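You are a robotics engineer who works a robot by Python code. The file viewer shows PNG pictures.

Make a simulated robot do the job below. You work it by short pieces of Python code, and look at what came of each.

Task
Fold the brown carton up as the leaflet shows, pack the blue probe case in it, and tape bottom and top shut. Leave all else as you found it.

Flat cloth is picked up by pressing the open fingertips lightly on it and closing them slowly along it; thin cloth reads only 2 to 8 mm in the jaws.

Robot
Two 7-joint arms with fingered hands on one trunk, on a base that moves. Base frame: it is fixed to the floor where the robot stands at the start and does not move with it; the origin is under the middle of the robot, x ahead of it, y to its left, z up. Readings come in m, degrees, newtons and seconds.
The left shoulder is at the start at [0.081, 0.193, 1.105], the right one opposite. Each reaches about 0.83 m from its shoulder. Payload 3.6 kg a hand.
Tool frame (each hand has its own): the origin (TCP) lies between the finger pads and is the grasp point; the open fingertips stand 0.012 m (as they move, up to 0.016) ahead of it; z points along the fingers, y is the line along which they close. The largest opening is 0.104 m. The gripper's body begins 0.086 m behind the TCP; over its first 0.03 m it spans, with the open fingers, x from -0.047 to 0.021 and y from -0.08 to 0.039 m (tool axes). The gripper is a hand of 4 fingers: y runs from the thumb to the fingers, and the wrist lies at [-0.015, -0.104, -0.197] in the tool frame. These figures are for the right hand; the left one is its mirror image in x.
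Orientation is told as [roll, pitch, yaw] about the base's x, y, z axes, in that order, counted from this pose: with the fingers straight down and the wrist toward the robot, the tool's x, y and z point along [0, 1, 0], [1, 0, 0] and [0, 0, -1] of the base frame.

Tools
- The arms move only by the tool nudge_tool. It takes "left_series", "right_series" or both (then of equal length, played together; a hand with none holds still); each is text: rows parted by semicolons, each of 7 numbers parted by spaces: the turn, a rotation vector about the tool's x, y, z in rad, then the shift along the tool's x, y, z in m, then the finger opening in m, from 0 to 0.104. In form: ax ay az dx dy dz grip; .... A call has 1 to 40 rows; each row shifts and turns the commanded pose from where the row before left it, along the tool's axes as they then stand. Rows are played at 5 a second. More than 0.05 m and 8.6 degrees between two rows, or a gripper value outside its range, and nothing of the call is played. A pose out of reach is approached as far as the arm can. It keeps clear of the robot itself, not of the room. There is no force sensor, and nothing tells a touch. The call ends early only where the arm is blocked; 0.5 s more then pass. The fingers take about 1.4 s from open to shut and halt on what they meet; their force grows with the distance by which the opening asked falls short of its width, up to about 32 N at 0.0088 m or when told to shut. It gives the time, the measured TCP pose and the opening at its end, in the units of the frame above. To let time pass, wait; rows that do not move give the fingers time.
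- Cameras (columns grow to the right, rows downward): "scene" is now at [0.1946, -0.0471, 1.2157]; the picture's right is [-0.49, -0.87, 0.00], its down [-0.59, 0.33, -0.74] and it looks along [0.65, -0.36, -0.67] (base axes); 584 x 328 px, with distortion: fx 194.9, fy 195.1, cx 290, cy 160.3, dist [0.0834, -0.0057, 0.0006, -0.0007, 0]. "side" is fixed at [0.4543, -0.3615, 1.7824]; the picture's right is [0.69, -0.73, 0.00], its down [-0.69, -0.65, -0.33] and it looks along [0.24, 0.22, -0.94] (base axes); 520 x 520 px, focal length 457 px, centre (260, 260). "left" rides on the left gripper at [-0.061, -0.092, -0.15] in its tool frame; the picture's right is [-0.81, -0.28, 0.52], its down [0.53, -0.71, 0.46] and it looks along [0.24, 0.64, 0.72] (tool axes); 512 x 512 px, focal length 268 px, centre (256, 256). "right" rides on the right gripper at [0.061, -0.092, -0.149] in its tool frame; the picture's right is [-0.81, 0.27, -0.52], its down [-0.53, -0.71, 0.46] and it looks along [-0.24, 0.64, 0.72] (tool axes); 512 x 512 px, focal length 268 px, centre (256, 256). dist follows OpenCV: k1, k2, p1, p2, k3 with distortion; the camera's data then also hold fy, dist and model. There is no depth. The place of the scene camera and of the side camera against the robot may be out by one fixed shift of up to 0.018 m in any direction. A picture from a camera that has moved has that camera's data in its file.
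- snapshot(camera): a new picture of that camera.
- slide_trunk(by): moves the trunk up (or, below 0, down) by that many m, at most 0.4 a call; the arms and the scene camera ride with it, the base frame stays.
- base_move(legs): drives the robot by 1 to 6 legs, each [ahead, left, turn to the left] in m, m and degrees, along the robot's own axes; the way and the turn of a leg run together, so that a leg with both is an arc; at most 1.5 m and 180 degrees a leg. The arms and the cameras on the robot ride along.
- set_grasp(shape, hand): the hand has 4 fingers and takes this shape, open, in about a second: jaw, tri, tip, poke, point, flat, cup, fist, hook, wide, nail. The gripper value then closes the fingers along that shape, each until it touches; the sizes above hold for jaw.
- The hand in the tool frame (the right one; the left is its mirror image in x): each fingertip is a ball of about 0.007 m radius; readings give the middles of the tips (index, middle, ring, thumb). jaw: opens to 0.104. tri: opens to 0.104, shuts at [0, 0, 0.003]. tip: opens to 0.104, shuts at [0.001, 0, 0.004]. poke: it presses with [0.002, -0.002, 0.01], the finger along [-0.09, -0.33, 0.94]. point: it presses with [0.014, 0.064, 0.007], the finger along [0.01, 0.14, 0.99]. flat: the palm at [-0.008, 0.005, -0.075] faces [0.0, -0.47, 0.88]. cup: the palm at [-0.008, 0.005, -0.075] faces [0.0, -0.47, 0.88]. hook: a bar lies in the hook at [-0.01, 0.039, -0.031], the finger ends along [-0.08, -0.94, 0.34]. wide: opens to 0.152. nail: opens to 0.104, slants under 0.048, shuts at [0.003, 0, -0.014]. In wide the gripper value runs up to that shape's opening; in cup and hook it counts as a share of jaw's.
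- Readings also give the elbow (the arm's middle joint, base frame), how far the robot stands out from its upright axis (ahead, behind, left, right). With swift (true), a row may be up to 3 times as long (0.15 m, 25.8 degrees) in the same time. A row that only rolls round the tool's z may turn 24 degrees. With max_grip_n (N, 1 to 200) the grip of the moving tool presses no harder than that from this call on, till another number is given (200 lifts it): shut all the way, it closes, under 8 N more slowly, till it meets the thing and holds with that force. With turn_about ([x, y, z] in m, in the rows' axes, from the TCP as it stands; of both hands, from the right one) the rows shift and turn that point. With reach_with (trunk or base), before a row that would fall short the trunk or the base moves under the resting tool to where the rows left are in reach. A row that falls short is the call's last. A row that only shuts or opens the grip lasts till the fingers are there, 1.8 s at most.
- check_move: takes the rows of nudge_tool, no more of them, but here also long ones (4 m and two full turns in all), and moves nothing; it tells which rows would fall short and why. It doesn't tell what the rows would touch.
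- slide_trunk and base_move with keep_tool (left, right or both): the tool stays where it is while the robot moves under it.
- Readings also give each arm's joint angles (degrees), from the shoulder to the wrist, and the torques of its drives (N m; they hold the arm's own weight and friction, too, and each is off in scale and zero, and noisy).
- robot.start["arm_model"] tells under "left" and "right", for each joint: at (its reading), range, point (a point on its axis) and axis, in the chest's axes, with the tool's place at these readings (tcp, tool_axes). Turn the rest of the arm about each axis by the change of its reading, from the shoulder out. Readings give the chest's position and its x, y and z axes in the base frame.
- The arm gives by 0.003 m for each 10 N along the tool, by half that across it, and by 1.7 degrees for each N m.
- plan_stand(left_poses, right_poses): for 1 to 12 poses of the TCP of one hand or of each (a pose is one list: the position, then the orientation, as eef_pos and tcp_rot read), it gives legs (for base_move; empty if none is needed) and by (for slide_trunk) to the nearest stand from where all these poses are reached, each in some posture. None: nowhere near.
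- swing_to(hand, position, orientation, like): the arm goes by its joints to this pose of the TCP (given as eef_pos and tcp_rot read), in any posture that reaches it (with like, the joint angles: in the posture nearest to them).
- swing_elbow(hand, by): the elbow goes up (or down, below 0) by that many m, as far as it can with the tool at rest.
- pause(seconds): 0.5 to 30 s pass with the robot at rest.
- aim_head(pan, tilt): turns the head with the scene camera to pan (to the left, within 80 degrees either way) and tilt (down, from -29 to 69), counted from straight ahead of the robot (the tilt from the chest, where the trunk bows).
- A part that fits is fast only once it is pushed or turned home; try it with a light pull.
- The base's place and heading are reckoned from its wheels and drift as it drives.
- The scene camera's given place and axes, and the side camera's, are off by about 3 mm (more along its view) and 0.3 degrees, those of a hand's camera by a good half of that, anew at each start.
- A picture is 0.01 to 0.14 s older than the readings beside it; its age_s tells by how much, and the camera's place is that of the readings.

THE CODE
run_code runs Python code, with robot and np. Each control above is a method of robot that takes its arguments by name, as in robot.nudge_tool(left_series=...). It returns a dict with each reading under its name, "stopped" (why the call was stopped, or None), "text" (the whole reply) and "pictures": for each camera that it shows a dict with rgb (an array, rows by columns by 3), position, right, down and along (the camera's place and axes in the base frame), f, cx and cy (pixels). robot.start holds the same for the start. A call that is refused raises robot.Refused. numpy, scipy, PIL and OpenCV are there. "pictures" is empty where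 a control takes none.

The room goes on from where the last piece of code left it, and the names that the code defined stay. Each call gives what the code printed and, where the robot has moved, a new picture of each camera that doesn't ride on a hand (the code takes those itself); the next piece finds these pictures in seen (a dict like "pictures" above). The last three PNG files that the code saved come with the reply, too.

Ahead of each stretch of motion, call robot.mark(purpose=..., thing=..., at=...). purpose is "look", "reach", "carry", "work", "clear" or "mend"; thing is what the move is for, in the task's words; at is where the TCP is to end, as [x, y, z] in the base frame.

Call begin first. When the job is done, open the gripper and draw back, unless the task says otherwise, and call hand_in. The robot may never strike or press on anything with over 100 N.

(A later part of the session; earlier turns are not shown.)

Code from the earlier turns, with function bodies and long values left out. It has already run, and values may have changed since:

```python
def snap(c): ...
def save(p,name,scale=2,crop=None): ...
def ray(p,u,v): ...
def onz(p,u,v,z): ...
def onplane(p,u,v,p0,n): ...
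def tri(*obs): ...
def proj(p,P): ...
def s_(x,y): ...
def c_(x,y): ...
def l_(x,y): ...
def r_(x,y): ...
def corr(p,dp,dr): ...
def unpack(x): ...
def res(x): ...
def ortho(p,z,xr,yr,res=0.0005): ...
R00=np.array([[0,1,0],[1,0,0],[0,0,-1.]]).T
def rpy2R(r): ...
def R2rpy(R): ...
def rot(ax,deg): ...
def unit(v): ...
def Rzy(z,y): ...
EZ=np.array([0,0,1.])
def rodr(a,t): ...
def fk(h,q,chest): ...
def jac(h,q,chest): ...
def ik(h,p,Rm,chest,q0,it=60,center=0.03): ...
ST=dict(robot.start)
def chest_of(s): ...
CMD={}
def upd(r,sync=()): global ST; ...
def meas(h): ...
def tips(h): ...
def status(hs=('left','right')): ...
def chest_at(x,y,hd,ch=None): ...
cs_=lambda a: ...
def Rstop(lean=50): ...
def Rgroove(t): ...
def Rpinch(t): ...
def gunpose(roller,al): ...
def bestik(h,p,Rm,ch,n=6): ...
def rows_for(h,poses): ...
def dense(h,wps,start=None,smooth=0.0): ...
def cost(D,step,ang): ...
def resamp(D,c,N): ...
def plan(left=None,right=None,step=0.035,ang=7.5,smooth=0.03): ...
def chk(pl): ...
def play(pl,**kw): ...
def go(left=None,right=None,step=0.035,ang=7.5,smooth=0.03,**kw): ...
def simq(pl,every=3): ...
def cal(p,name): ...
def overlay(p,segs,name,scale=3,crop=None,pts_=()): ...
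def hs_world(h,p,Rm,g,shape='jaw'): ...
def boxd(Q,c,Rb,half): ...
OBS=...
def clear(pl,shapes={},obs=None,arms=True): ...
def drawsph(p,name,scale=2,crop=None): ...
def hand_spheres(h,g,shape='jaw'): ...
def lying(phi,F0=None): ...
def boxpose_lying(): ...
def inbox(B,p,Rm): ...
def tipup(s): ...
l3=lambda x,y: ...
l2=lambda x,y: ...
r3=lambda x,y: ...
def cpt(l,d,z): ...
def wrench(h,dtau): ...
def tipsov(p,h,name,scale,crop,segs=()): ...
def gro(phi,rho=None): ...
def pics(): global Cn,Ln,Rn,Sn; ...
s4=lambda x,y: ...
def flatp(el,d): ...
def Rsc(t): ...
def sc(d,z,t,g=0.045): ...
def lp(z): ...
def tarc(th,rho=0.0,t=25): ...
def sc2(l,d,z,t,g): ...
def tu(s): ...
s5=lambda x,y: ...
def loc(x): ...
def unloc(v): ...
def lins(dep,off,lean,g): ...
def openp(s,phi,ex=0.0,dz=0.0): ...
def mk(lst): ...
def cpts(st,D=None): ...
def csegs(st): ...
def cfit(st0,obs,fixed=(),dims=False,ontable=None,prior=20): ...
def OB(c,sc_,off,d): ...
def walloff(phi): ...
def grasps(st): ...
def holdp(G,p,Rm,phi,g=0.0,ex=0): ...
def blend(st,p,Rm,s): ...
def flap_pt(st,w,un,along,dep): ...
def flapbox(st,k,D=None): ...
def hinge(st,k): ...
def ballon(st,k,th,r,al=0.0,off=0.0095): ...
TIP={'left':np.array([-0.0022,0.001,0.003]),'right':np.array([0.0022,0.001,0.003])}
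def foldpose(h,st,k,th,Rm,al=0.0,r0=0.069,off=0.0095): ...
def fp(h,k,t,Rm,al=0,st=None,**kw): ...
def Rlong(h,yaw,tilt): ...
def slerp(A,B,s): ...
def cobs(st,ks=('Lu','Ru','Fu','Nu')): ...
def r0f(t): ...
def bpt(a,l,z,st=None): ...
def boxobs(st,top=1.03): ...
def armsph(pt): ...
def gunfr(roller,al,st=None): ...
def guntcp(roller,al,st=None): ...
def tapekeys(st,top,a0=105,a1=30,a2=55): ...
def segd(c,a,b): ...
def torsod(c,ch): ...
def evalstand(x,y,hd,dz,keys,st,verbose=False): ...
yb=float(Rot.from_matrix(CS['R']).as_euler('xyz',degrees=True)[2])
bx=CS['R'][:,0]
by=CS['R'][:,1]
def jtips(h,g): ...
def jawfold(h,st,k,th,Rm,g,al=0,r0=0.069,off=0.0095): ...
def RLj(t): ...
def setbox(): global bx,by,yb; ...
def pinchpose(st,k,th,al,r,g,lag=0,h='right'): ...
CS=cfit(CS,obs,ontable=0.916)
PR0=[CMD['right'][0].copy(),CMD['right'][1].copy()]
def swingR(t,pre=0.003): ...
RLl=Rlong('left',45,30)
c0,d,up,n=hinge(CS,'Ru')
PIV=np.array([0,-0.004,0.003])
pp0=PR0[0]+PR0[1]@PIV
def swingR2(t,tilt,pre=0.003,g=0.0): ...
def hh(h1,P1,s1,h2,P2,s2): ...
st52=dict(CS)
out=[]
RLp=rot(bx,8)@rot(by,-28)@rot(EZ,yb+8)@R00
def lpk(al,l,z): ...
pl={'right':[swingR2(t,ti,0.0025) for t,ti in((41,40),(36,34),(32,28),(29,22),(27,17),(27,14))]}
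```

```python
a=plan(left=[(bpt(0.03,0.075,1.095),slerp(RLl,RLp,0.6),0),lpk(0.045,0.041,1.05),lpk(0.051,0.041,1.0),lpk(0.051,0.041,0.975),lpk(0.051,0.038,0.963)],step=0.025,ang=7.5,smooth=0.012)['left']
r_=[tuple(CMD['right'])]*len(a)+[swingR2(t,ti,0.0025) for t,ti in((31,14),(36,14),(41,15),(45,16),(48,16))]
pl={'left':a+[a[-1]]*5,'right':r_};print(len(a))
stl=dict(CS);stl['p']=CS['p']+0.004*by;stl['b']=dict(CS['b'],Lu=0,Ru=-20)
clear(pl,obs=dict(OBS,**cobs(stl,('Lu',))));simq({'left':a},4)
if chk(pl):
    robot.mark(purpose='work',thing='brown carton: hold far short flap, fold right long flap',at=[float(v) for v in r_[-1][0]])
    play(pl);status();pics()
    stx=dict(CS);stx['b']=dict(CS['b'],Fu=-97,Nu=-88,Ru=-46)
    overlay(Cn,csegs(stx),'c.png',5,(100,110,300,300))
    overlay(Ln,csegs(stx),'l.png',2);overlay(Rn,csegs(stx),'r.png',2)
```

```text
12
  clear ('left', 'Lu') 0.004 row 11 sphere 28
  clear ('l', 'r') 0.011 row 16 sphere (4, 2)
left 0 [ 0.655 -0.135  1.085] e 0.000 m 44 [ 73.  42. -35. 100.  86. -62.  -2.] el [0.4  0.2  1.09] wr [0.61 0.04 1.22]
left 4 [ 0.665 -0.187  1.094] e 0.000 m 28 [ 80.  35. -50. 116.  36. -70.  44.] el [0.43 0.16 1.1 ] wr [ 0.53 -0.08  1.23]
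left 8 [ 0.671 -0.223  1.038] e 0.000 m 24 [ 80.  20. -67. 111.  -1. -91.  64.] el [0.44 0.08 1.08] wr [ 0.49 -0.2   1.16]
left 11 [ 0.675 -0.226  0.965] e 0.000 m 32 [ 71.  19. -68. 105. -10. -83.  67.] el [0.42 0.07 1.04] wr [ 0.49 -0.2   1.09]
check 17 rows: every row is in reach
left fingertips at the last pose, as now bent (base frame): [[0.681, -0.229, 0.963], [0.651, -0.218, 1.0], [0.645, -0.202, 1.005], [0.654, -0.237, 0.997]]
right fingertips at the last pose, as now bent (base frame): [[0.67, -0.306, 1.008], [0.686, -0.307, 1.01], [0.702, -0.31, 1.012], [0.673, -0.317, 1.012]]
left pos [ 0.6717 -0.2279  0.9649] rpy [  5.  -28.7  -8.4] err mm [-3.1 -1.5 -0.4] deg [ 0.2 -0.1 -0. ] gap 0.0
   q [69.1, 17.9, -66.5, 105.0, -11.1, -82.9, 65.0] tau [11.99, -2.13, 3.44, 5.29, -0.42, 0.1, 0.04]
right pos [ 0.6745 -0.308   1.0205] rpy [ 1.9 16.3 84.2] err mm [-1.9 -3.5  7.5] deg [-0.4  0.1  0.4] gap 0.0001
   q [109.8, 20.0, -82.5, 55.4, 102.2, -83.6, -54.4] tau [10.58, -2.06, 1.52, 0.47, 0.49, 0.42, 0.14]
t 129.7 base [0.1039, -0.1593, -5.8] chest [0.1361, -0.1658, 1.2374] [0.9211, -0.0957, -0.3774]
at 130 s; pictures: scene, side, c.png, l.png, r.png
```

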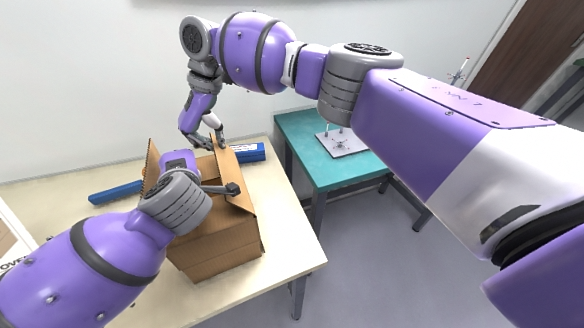

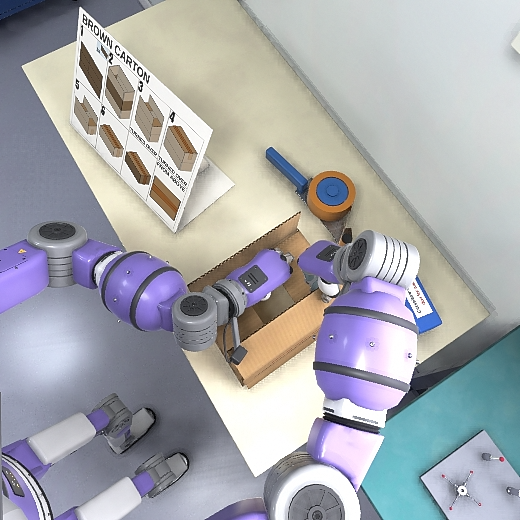

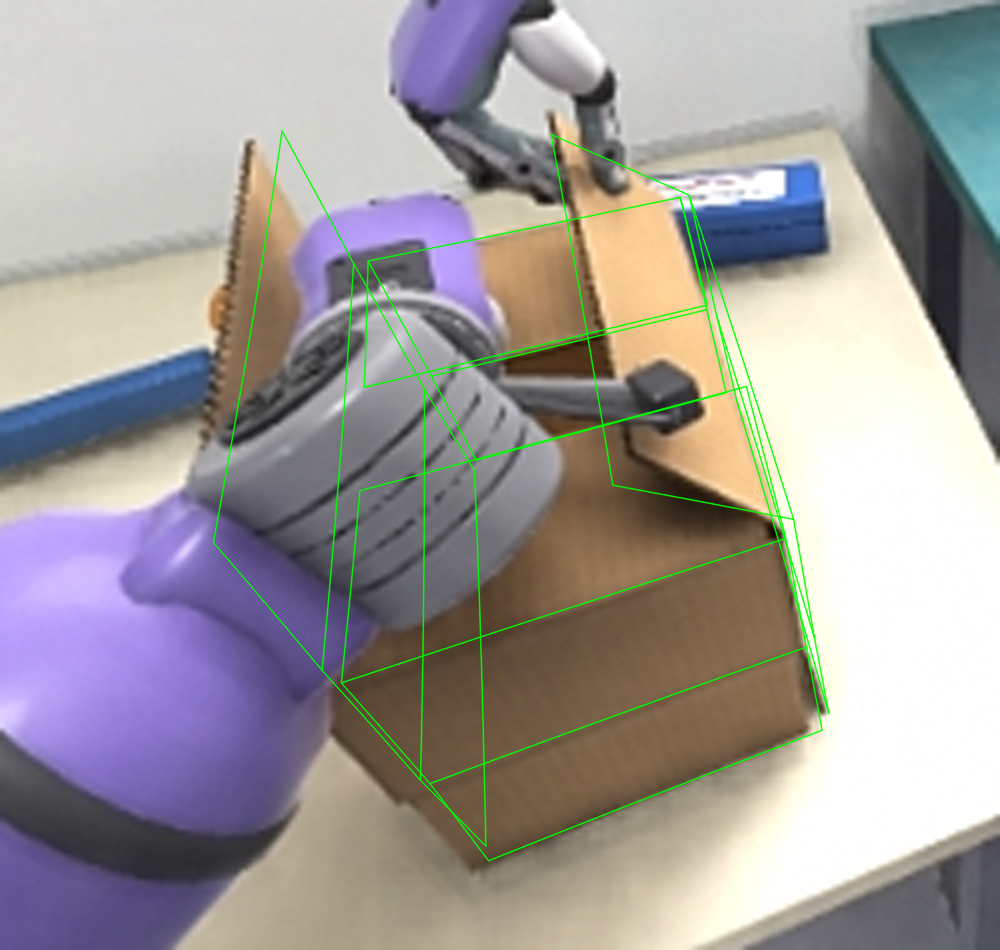

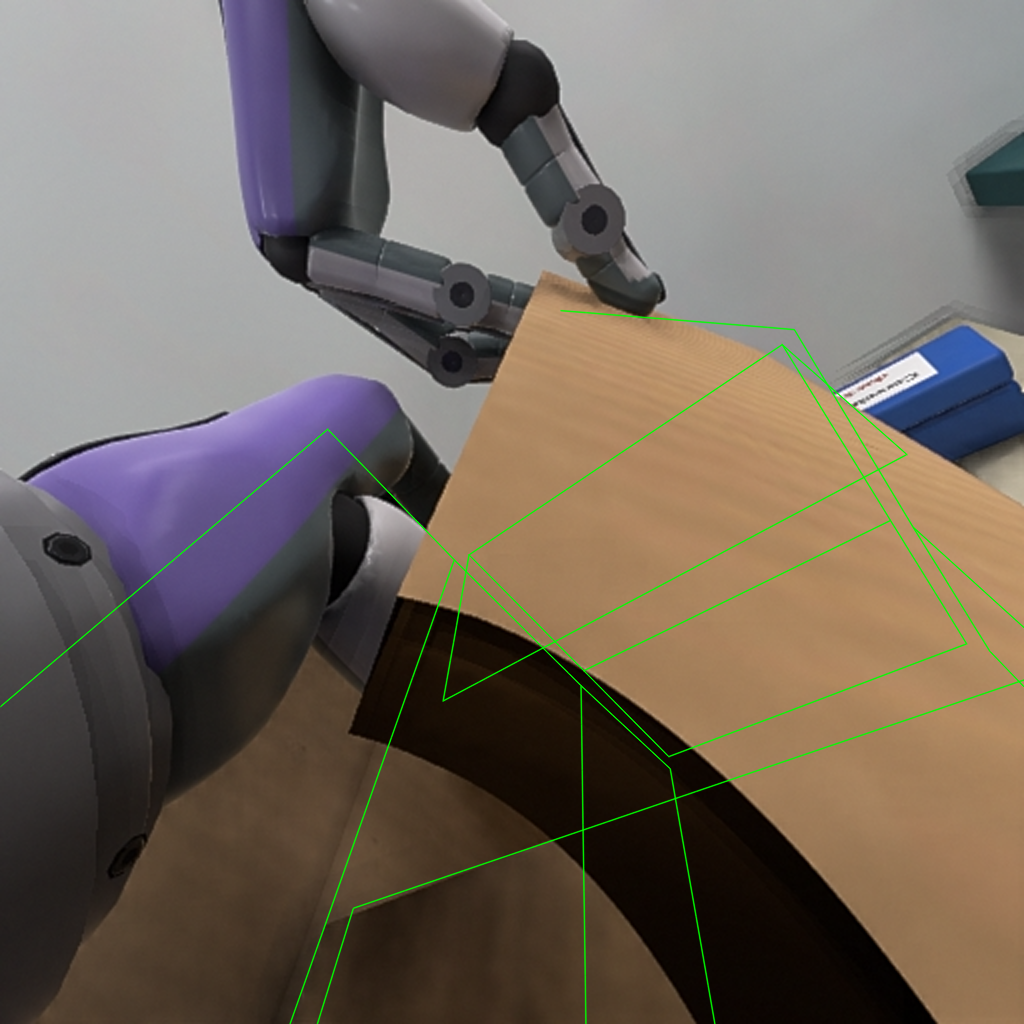

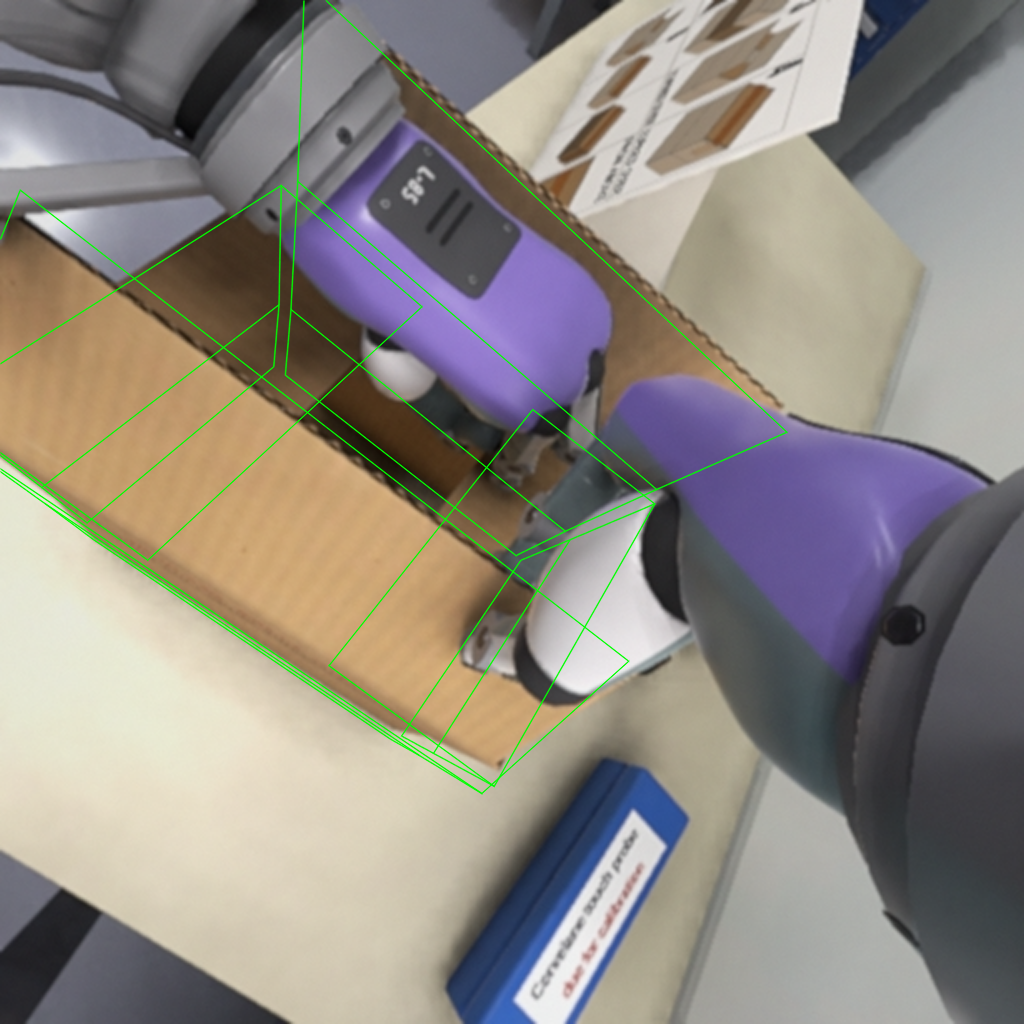

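```python
pv=CMD['right'][0]+CMD['right'][1]@PIV
def rp(dl,dz,tilt,g=0.0):
    Rm=rot(d,-tilt)@PR0[1];return (pv+dl*by+dz*EZ-Rm@PIV,Rm,g)
r_=[rp(0.002,-0.003,18),rp(0.004,-0.006,20),rp(0.006,-0.009,22),rp(0.007,-0.011,23)]
l0=CMD['left'];l_=[(l0[0]+0.0015*i*by,l0[1],0) for i in range(1,5)]
pl={'left':l_,'right':r_};clear(pl)
if chk(pl):
    play(pl);status();pics();print(ST['right_fingertips'])
    stx=dict(CS);stx['p']=CS['p']+0.008*by;stx['b']=dict(CS['b'],Fu=-97,Nu=-88,Ru=-46)
    overlay(Cn,csegs(stx),'c.png',5,(100,110,300,300))
    overlay(Ln,csegs(stx),'l.png',2);overlay(Rn,csegs(stx),'r.png',2)
```

```text
clear ('l', 'r') 0.005 row 3 sphere (4, 4)
check 4 rows: every row is in reach
left fingertips at the last pose, as now bent (base frame): [[0.676, -0.223, 0.961], [0.65, -0.212, 1.005], [0.644, -0.196, 1.011], [0.651, -0.227, 0.998]]
right fingertips at the last pose, as now bent (base frame): [[0.672, -0.298, 0.996], [0.688, -0.3, 0.997], [0.706, -0.302, 0.998], [0.675, -0.311, 1.001]]
left pos [ 0.6748 -0.2217  0.9645] rpy [  5.  -28.8  -8.4] err mm [-1.4 -1.1 -0.8] deg [ 0.2 -0.2 -0. ] gap 0.0
   q [69.1, 18.7, -66.0, 105.2, -10.7, -82.3, 64.7] tau [12.47, 0.05, 4.14, 4.82, -0.4, -0.26, -0.04]
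right pos [ 0.6783 -0.2983  1.0108] rpy [ 2.4 24.  83.9] err mm [ 0.3 -0.8  9.4] deg [-1.2 -0.2 -0. ] gap 0.0001
   q [110.9, 14.2, -86.0, 51.1, 98.3, -85.8, -52.1] tau [6.88, 0.72, -0.85, 0.2, 0.31, 0.37, 0.04]
t 131.4 base [0.1039, -0.1593, -5.8] chest [0.1358, -0.1656, 1.2375] [0.9212, -0.0957, -0.377]
[[0.006, 0.0012, 0.0043], [-0.0087, 0.0014, 0.0015], [-0.0269, 0.0011, 0.0002], [0.001, -0.0105, 0.0024]]
at 131 s; pictures: scene, side, c.png, l.png, r.png
```

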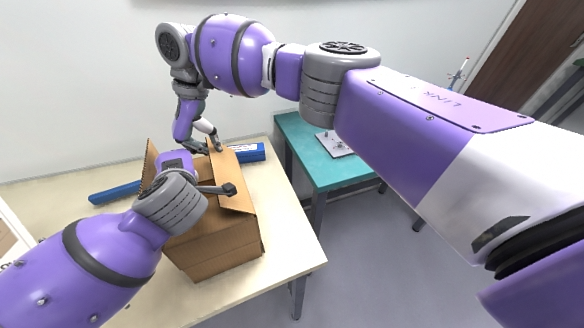

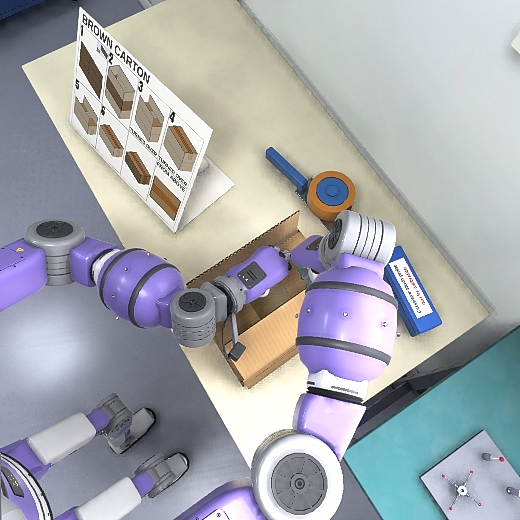

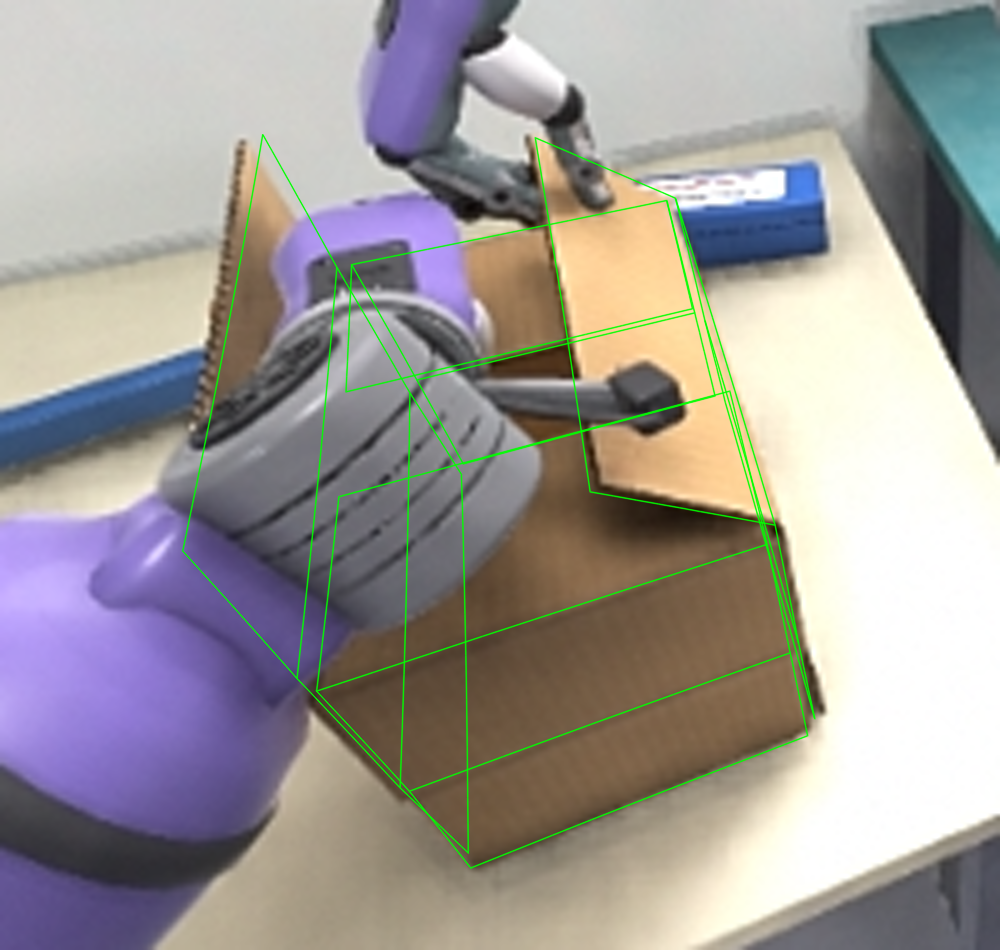

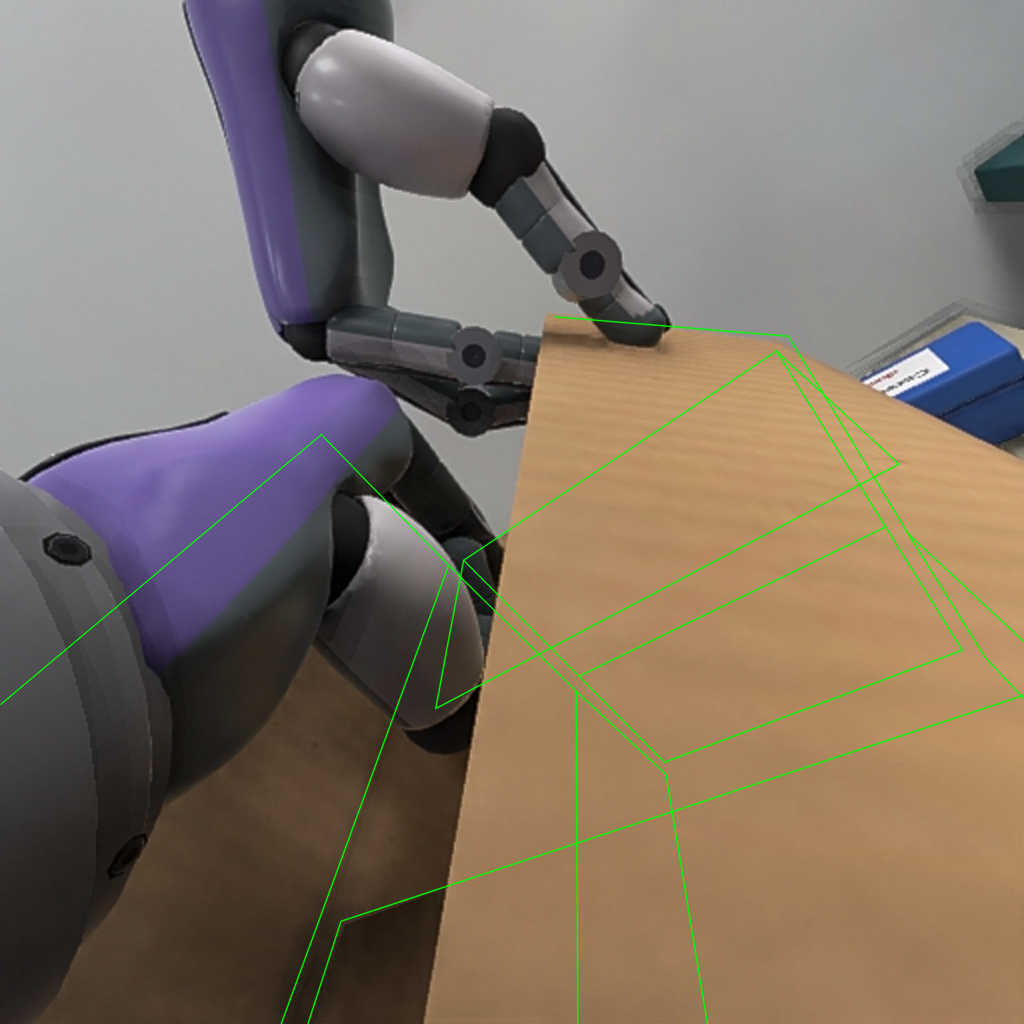

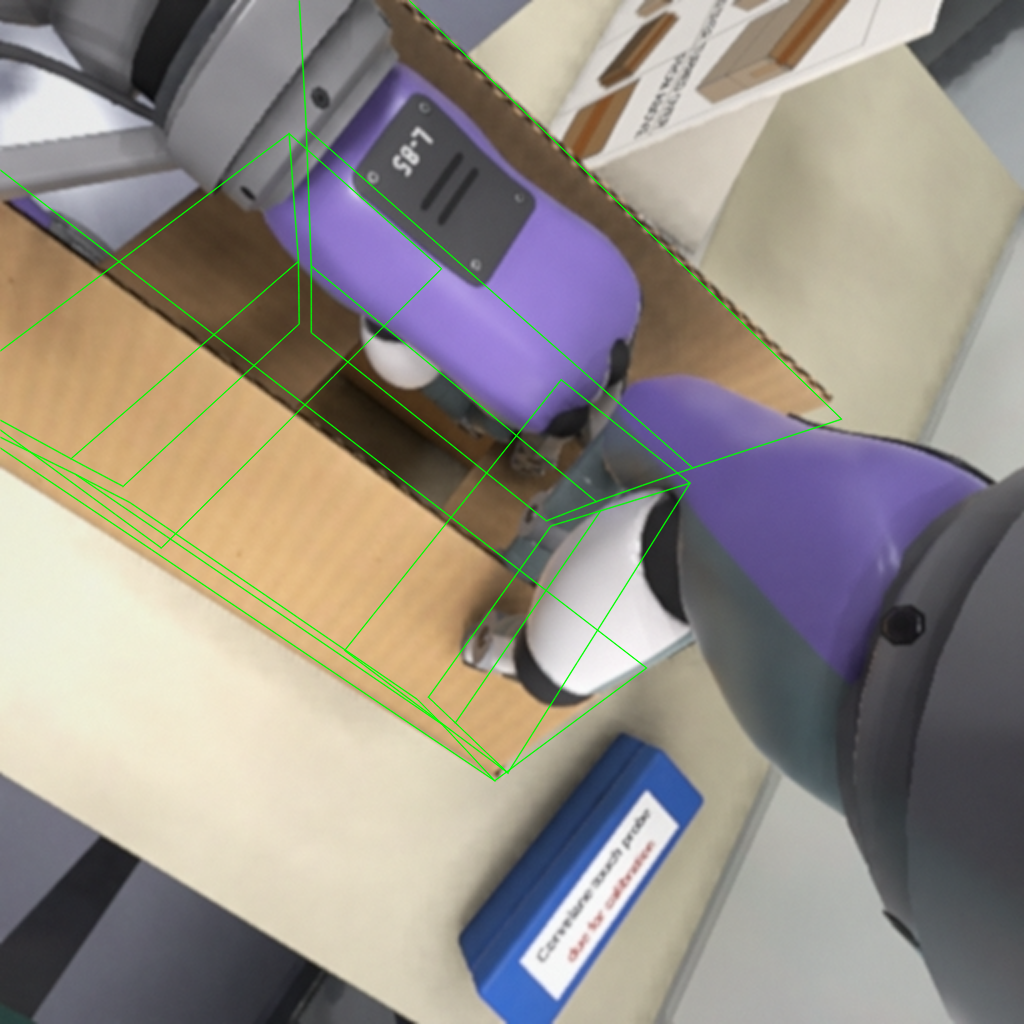

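```python
FREE={'right':[([80.6,62.2,-60.7,91.1,131.7,-52.8,-49.8],[14.57,7.02,9.38,1.26,0.78,0.42,0.17]),([80.6,61.2,-60.4,93.2,129.8,-51.0,-47.2],[13.54,6.62,9.89,1.32,0.85,0.46,0.1]),([84.3,58.9,-64.3,92.9,127.4,-47.6,-42.8],[14.12,6.07,10.14,1.27,0.8,0.56,0.06]),([111.9,20.1,-75.2,56.6,111.0,-79.8,-53.3],[20.83,0.41,7.94,0.7,0.74,0.43,0.11]),([107.1,18.4,-77.4,53.3,110.8,-76.1,-59.3],[20.4,0.36,7.54,0.96,0.75,0.4,0.1]),([104.1,33.1,-73.3,61.7,111.2,-80.5,-63.3],[20.52,0.26,8.07,0.88,0.72,0.12,0.04]),([81.6,48.7,-70.9,95.0,115.9,-34.8,-35.5],[15.67,4.13,9.6,1.65,0.56,0.6,0.08])],
'left':[([61.2,47.1,-35.1,113.2,78.0,-52.4,8.3],[12.21,3.72,4.84,4.1,0.34,0.62,0.04]),([87.7,28.5,-50.7,117.5,47.8,-95.0,54.4],[14.26,-0.89,4.92,3.03,-0.38,0.41,0.16]),([85.7,23.1,-60.1,108.9,37.5,-96.6,57.3],[14.61,0.11,5.62,3.95,-0.35,0.36,0.05]),([89.4,34.7,-49.2,116.3,51.0,-100.7,49.9],[13.89,1.12,4.78,3.04,-0.29,0.3,0.05]),([91.7,17.8,-58.3,107.1,41.9,-101.7,57.2],[15.23,-0.59,5.25,3.16,-0.39,0.32,0.09]),([73.1,40.1,-32.4,92.6,95.1,-67.2,-13.1],[14.72,2.8,4.47,4.46,0.75,0.57,0.02]),([73.1,40.1,-32.4,92.7,95.0,-67.2,-13.0],[14.07,3.62,4.82,4.65,0.57,0.53,-0.03])]}
def gbasis(h,q,ch):
    p,Rm,pt,ax=fk(h,np.array(q,float),ch);cols=[]
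    for c,n_ in ((pt[1]*0.3+pt[3]*0.7,3),(pt[3]*0.5+pt[5]*0.5,4),(pt[5],5),(p,7)):
        cols.append([ax[i]@np.cross(c-pt[i],EZ) if i<n_ else 0 for i in range(7)])
    return np.hstack([np.array(cols).T,np.eye(7)])
GW=1/np.array([0.6,0.6,0.35,0.3,0.1,0.1,0.05]);GP={}
def gfit(h):
    chx=chest_of(ST);A=[];b=[]
    for it in FREE[h]:
        A.append(gbasis(h,it[0],it[2] if len(it)>2 else chx)*GW[:,None]);b.append(np.array(it[1])*GW)
    A.append(np.hstack([np.zeros((7,4)),np.diag(GW*1.5)]));b.append(np.zeros(7))
    GP[h]=np.linalg.lstsq(np.vstack(A),np.concatenate(b),rcond=None)[0]
    return np.array([gbasis(h,it[0],it[2] if len(it)>2 else chx)@GP[h]-it[1] for it in FREE[h]])
def ext(h,q=None,tau=None,forceonly=False):
    q=np.array(ST[h+'_joint angles'] if q is None else q,float);tau=np.array(ST[h+'_joint torques'] if tau is None else tau)
    ch=chest_of(ST);dt=tau-gbasis(h,q,ch)@GP[h];J=jac(h,q,ch)[0]
    A=J.T*GW[:,None]
    if forceonly:A=A[:,:3]
    return np.linalg.lstsq(A,-dt*GW,rcond=None)[0].round(2)
for h in FREE: e=gfit(h);print(h,GP[h].round(2),'rms',np.sqrt((e**2).mean(0)).round(2))
for nm,q,t in (('poke22',[85.8,54.4,-66.8,96.4,120.3,-42.2,-34.6],[13.95,2.16,8.51,2.01,0.72,0.71,0.1]),('pinch23',[112.9,18.0,-87.0,53.5,100.0,-88.0,-52.9],[18.56,-1.38,5.74,0.25,0.6,0.39,-0.02]),('jam25/45',[113.7,-1.5,-95.1,31.5,91.6,-96.6,-55.0],[8.9,-0.88,1.36,0.52,0.61,1.54,-0.03]),('18/14',[109.8,23.9,-81.7,58.1,103.9,-83.4,-55.3],[17.38,-1.17,6.09,0.59,0.49,0.68,0.06]),('33/16',[109.8,20.0,-82.5,55.4,102.2,-83.6,-54.4],[10.58,-2.06,1.52,0.47,0.49,0.42,0.14]),('now',None,None),('short115',[92.1,45.2,-79.6,106.3,95.0,-57.7,-34.0],[13.46,2.76,7.48,0.96,0.33,0.13,0.03])):
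    print(nm,ext('right',q,t),ext('right',q,t,True))
print('left now',ext('left'),'hold',ext('left',[81.5,23.5,-63.7,104.9,35.5,-84.8,50.2],[12.86,-0.92,4.15,4.23,0.06,0.22,0.13],True),'short115',ext('left',[82.2,18.0,-62.1,86.9,46.5,-69.4,22.0],[14.62,0.16,4.9,4.21,-0.48,0.5,0.06],True))
```

```text
right [ 16328.79 -22804.83  11422.01      5.28     -0.81      0.65      0.55     -0.47     -0.01      0.07      0.  ] rms [0.58 0.73 0.3  0.25 0.05 0.08 0.05]
left [ 6019.71 -8379.07  4205.15     4.02     0.37    -0.17    -0.77     1.27    -0.05     0.01    -0.01] rms [0.27 0.55 0.35 0.46 0.07 0.05 0.07]
poke22 [-1.76 -3.83  3.16 -0.12  0.03 -0.05] [-1.78 -4.1   2.9 ]
pinch23 [-3.55 -3.8   6.2   0.45 -0.67 -0.13] [-0.53 -2.08  6.53]
jam25/45 [ 6.09 -1.32 25.89  0.67  1.67 -0.51] [-1.52  0.34 24.98]
18/14 [-2.67 -3.74  7.49  0.22 -0.22  0.01] [-1.58 -3.02  7.68]
33/16 [-3.91 -5.6  21.36  0.18 -0.97 -0.08] [ 0.56 -4.85 21.4 ]
now [ 7.32  0.26 29.52 -0.55  1.37  0.23] [ 1.26 -2.01 29.24]
short115 [ 0.78  1.08  4.51 -0.21  0.15  0.1 ] [0.05 0.19 4.34]
left now [ 2.48 -3.85  1.01  0.23 -0.04  0.34] hold [0.9  0.97 2.51] short115 [-2.41  0.75  2.27]
at 131 s; pictures: none, as the robot has not moved
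```

```python
CSs=dict(CS);CSs['p']=CS['p']+0.009*by;CSs['b']=dict(CS['b'],Lu=0,Ru=-44,Fu=-88,Nu=-89)
cs0,_,_,_=hinge(CSs,'Ru');T=tips('right');rel=(T[3]-cs0)@np.stack([d,-n,up],1);print('thumb rel',rel)
th0=44;c_,s_=cs_(th0);r_t=rel[1]*s_+rel[2]*c_;o_t=-rel[1]*c_+rel[2]*s_;print(r_t,o_t)
pL0=fp('left','Lu',-12,RLl,-0.05,st=CSs,r0=0.072);print('al',(pL0[0]-CS['p'])@bx)
l0=CMD['left']
a=plan(left=[(l0[0]-0.02*bx+0.04*EZ,RLp,0),(bpt(0.015,0.05,1.07),slerp(RLp,RLl,0.15),0),(bpt(0.03,0.105,1.088),slerp(RLp,RLl,0.7),0),(pL0[0]+0.008*by+[0,0,0.04],RLl,0),pL0],step=0.025,ang=7.5,smooth=0.012)['left']
def thumbpose(t,tilt,g,sw,pre):
    Rm=rot(d,-tilt)@rot(EZ,yb+90)@R00 ; c,s=cs_(t);r=r_t-0.004*np.radians(t-th0)
    ball=c0+sw*by+rel[0]*d+r*(c*up-s*n)+0.0075*(c*n+s*up)-pre*EZ
    return ball-Rm@[0,-(g/2+0.0075),0.0025],Rm,g
print(thumbpose(44,23,0.006,0.009,0.009)[0],CMD['right'][0])
rs_=[thumbpose(*v) for v in((47,22,0.008,0.009,0.008),(50,21,0.016,0.009,0.006),(54,19,0.024,0.008,0.005),(58,17,0.032,0.008,0.004),(63,14,0.04,0.007,0.004),(68,11,0.046,0.006,0.004),(74,8,0.05,0.005,0.004))]
pl={'left':a+[a[-1]]*len(rs_),'right':[tuple(CMD['right'])]*len(a)+rs_};print(len(a))
clear(pl,obs=dict(OBS,**cobs(CSs,('Lu','Fu'))))
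```

```text
thumb rel [0.0712 0.0354 0.0449]
0.05688527426969361 0.005756156558194229
al 0.053252205073436414
[ 0.6782 -0.2995  1.0033] [ 0.678  -0.2975  1.0014]
13
  clear ('left', 'Lu') 0.012 row 12 sphere 1
  clear ('left', 'Fu') 0.010 row 0 sphere 0
  clear ('right', 'Lu') 0.034 row 19 sphere 12
  clear ('right', 'Fu') 0.001 row 19 sphere 0
  clear ('l', 'r') 0.005 row 1 sphere (2, 4)
at 131 s; pictures: none, as the robot has not moved
```

```python
if chk(pl):
    robot.mark(purpose='work',thing='brown carton: press the right long flap level',at=[float(v) for v in thumbpose(90,-8,0.05,0.004,0.004)[0]])
    play(pl);status();pics();print(ST['right_fingertips'],ext('right',forceonly=True))
    stx=dict(CS);stx['p']=CS['p']+0.005*by;stx['b']=dict(CS['b'],Fu=-90,Nu=-90,Ru=-74)
    overlay(Cn,csegs(stx),'c.png',5,(100,110,300,300))
    overlay(Ln,csegs(stx),'l.png',2);overlay(Rn,csegs(stx),'r.png',2)
```

```text
check 20 rows: every row is in reach
left fingertips at the last pose, as now bent (base frame): [[0.695, -0.152, 1.035], [0.707, -0.12, 1.073], [0.719, -0.106, 1.073], [0.694, -0.129, 1.073]]
right fingertips at the last pose, as now bent (base frame): [[0.68, -0.265, 0.978], [0.695, -0.268, 0.98], [0.712, -0.273, 0.983], [0.682, -0.279, 0.981]]
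left pos [ 0.6967 -0.1511  1.0347] rpy [-22.3 -20.7 -53.9] err mm [-1.2 -2.8 -2.7] deg [-0.   0.1  0. ] gap 0.0
   q [77.1, 33.7, -40.7, 77.7, 96.7, -61.9, -23.0] tau [15.52, 2.75, 4.72, 5.16, 0.72, 0.5, 0.12]
right pos [ 0.6846 -0.2672  0.9877] rpy [-0.2  8.5 76.8] err mm [-1.4 -1.2  3.4] deg [-0.5 -0.1 -0.1] gap 0.0557
   q [105.1, 20.9, -82.1, 59.9, 102.1, -71.1, -47.6] tau [15.6, -0.25, 5.37, 0.39, 0.18, 0.29, -0.01]
t 136.5 base [0.1039, -0.1593, -5.8] chest [0.136, -0.1646, 1.2369] [0.921, -0.0957, -0.3775]
[[0.0056, 0.0331, 0.0046], [-0.0117, 0.0318, 0.004], [-0.0273, 0.0334, 0.0], [0.0003, -0.0377, 0.0024]] [-1.13 -1.93 10.  ]
at 137 s; pictures: scene, side, c.png, l.png, r.png
```

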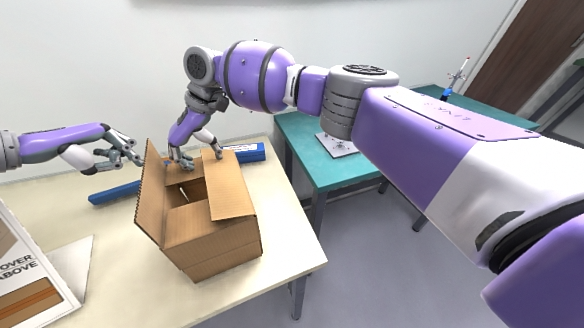

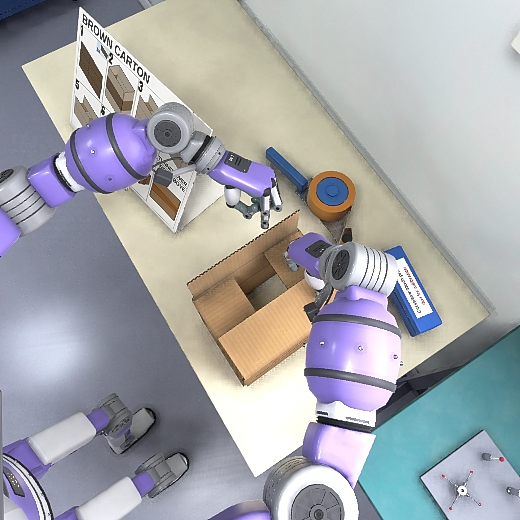

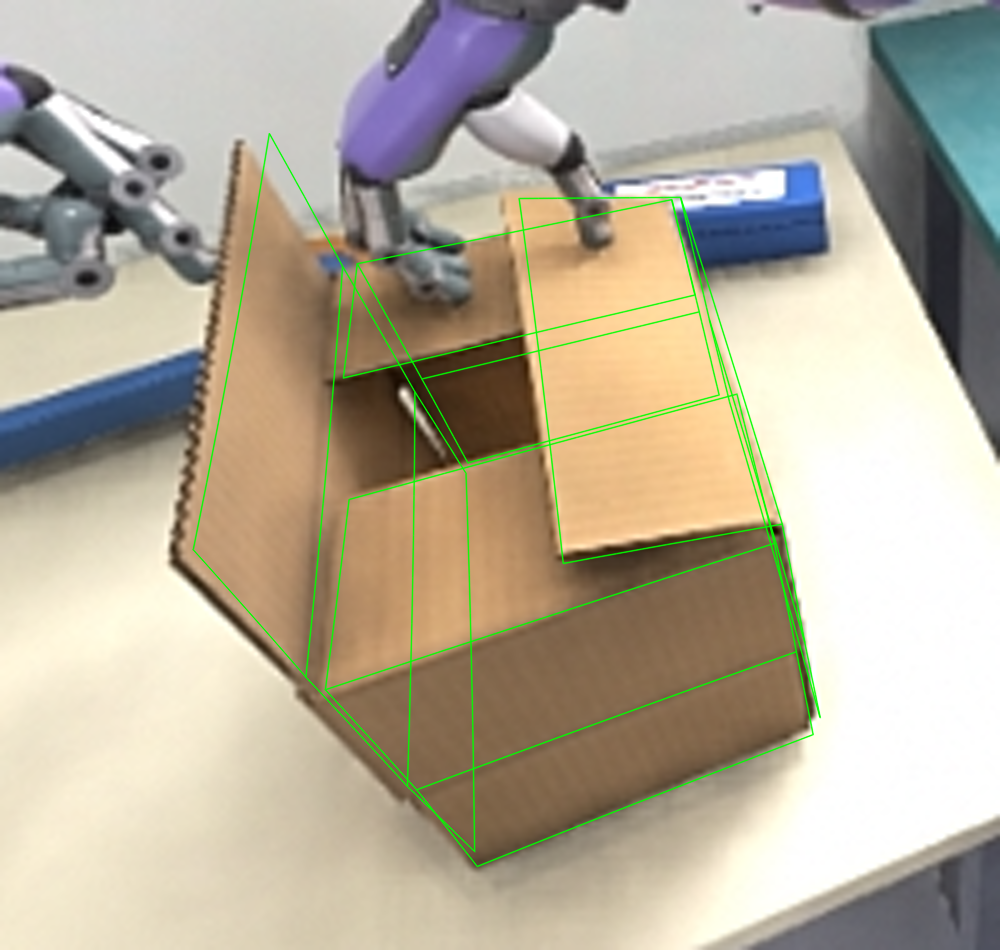

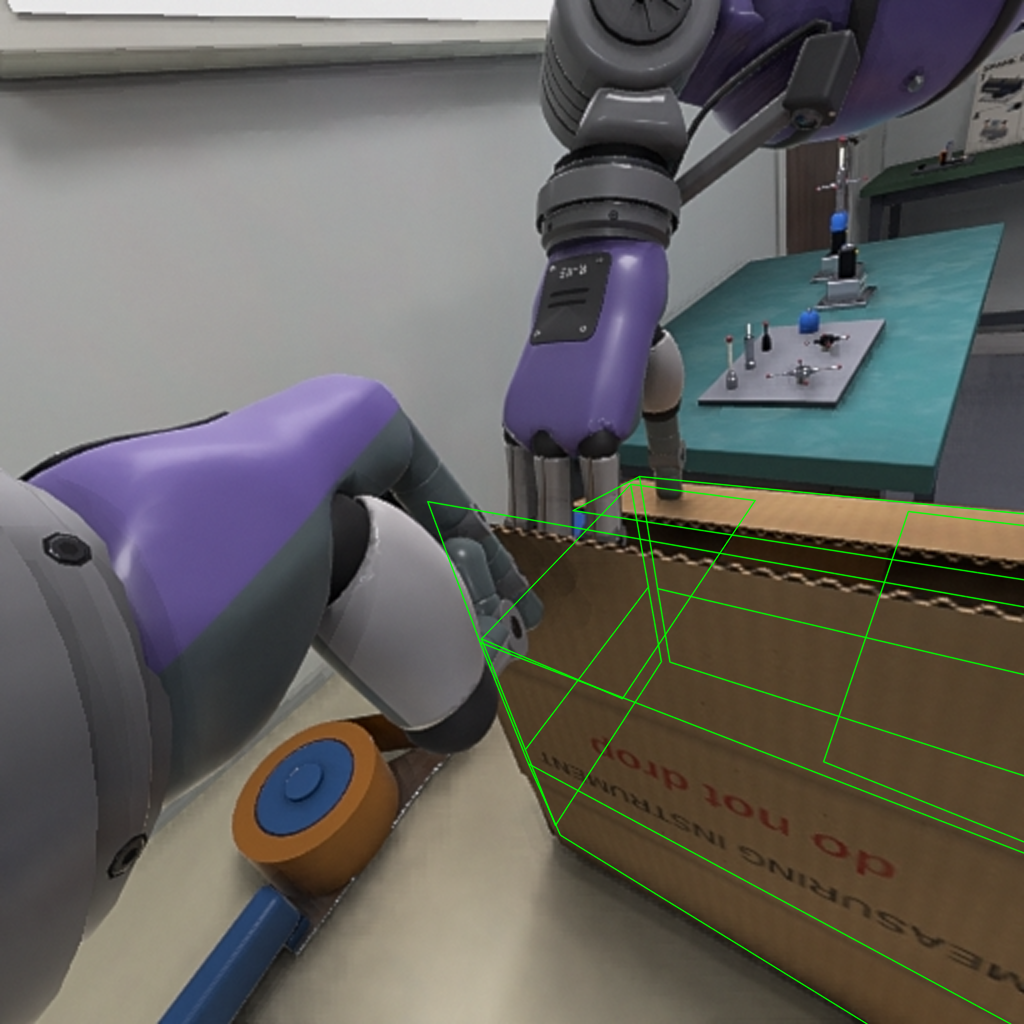

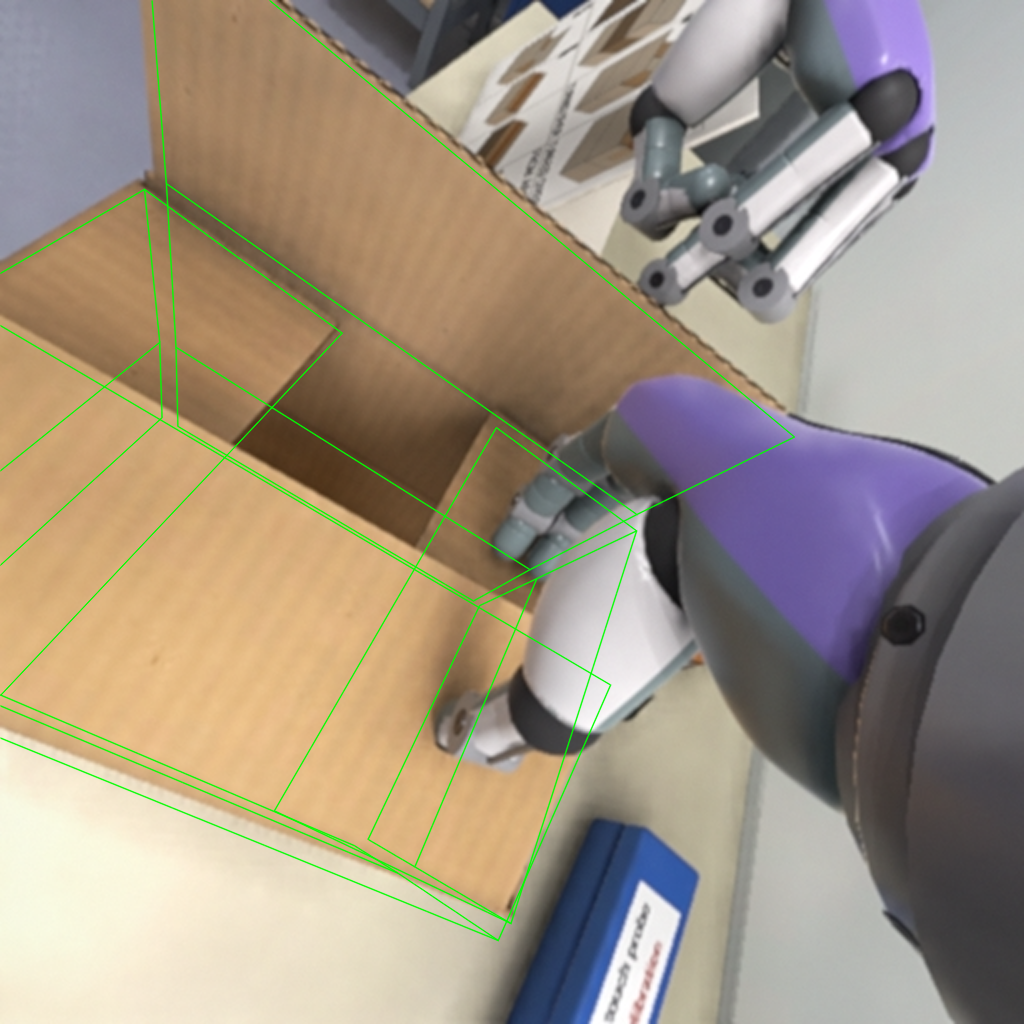

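```python
obs=OB(Cn,5,(100,110),dict(Lu0=(240,142),Lu1=(173,555),Ru1=(503,197),Ru0=(563,557),Ruh0=(780,525),Fu1=(325,382),Nuh0=(305,695),Nd0=(478,868)))\
+OB(Rn,2,(0,0),dict(Ruh1=(510,915),Nu0=(335,325),Fu1=(487,422),Nuh0=(143,181)))+OB(Ln,2,(0,0),dict(Ld0=(555,834)))+OB(Sn,1,(0,0),dict(Lu0=(299,210.5),Lu1=(186,282),Ru0=(218,343)))
CS=cfit(stx,obs,ontable=0.916);setbox();CS['R']=rot(EZ,yb);CS['p'][2]=0.916
print('shift',(hinge(CS,'Ru')[0]-c0)@np.stack([d,-n,up],1))
sw=float((hinge(CS,'Ru')[0]+0.07*bx-c0)@(-n));print(sw)
rs_=[thumbpose(*v) for v in((80,3,0.05,0.006,0.004),(86,-4,0.048,0.006,0.004),(90,-10,0.044,0.006,0.004),(90,-14,0.032,0.006,0.005),(90,-16,0.02,0.006,0.005),(90,-17,0.008,0.006,0.006))]
for t in (-2,30,50,60,70,80,90):
    P_=fp('left','Lu',t,RLl,-0.055,r0=r0f(t));s_=dict(CS);s_['b']=dict(CS['b'],Lu=-t);c,r=hs_world('right',*rs_[-1],'jaw')
    print(t,'hands %.3f'%hh('left',P_,'poke','right',rs_[-1],'jaw'),'flap-right hand %.3f'%(boxd(c,*flapbox(s_,'Lu'))-r).min())
print(((jtips('right',0.008)@rs_[-1][1].T+rs_[-1][0]-CS['p'])@CS['R']))
```

```text
p [ 0.6202 -0.2455  0.917 ] loc [0.0186 0.0165 0.917 ] rpy [  0.   -0.  -11.5] phi 87.2 {'Ru': -70.8, 'Rd': 0.5, 'Fu': -92.2, 'Fd': -0.2, 'Lu': 1.1, 'Ld': -6.2, 'Nu': -89.3, 'Nd': 2.2}
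res px [('Nuh0', 3.4), ('Nu0', 3.4), ('Fu1', 4.5), ('Nuh0', 1.9), ('Ld0', 2.9), ('Lu0', 2.1), ('Ru0', 4.5)] rms 2.34 lowest 0.781
shift [ 0.0006  0.0088 -0.0005]
0.010660715266234504
-2 hands 0.083 flap-right hand 0.079
30 hands 0.045 flap-right hand 0.040
50 hands 0.027 flap-right hand 0.013
60 hands 0.021 flap-right hand 0.008
70 hands 0.015 flap-right hand 0.005
80 hands 0.013 flap-right hand 0.007
90 hands 0.009 flap-right hand 0.009
[[ 0.0616 -0.013   0.0587]
 [ 0.0786 -0.013   0.0589]
 [ 0.0955 -0.0142  0.0628]
 [ 0.0676 -0.0354  0.0535]]
at 137 s; pictures: none, as the robot has not moved
```

```python
rs_=[thumbpose(*v) for v in((80,3,0.05,0.007,0.004),(86,-4,0.048,0.007,0.004),(90,-11,0.044,0.007,0.004),(90,-16,0.032,0.007,0.005),(90,-20,0.02,0.007,0.006),(90,-22,0.008,0.007,0.006))]
CSs=dict(CS);CSs['p']=CS['p']-0.002*by
tsL=[-12,-12,-12,-11,-9,-6,0,7,15,23,31,39,47]
ls_=[fp('left','Lu',t,RLl,-0.052,st=CSs,r0=r0f(t)) for t in tsL]
pl={'left':ls_,'right':rs_+[rs_[-1]]*(len(ls_)-len(rs_))}
if chk(pl):
    robot.mark(purpose='work',thing='brown carton: fold left long bottom flap',at=[float(v) for v in fp('left','Lu',90,RLl,-0.052,st=CSs)[0]])
    play(pl);status();pics();print(ST['right_fingertips'],ext('right',forceonly=True),ext('left',forceonly=True))
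    stx=dict(CSs);stx['b']=dict(CS['b'],Fu=-90,Nu=-90,Ru=-90,Lu=-46)
    overlay(Cn,csegs(stx),'c.png',5,(100,110,300,300))
    overlay(Ln,csegs(stx),'l.png',2);overlay(Rn,csegs(stx),'r.png',2)
```

```text
check 13 rows: every row is in reach
left fingertips at the last pose, as now bent (base frame): [[0.682, -0.215, 1.016], [0.694, -0.183, 1.054], [0.706, -0.169, 1.054], [0.681, -0.193, 1.054]]
right fingertips at the last pose, as now bent (base frame): [[0.681, -0.254, 0.983], [0.698, -0.257, 0.983], [0.715, -0.261, 0.987], [0.675, -0.318, 0.958]]
left pos [ 0.6831 -0.2112  1.0213] rpy [-22.3 -20.8 -53.8] err mm [-1.8  0.6  2.7] deg [-0.1  0.   0.1] gap 0.0
   q [76.5, 28.3, -44.1, 80.2, 90.0, -56.9, -16.9] tau [12.73, -1.08, 1.44, 4.91, 0.39, 0.25, 0.02]
right pos [ 0.6801 -0.2844  0.9849] rpy [ -0.7 -21.7  78.8] err mm [-1.4 -1.2  8.8] deg [-0.3 -0.   0.2] gap 0.0088
   q [89.2, 32.1, -64.8, 62.5, 120.9, -64.1, -71.5] tau [10.49, 0.91, 0.11, 0.92, -1.46, 0.07, -0.15]
t 140.0 base [0.1038, -0.1593, -5.8] chest [0.1357, -0.1645, 1.2362] [0.9213, -0.0958, -0.377]
[[0.0062, 0.0113, 0.004], [-0.0108, 0.0104, 0.0037], [-0.0284, 0.0114, 0.0004], [0.0002, -0.013, 0.0036]] [-2.65 -5.47 19.68] [-0.71  7.04  7.09]
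at 140 s; pictures: scene, side, c.png, l.png, r.png
```

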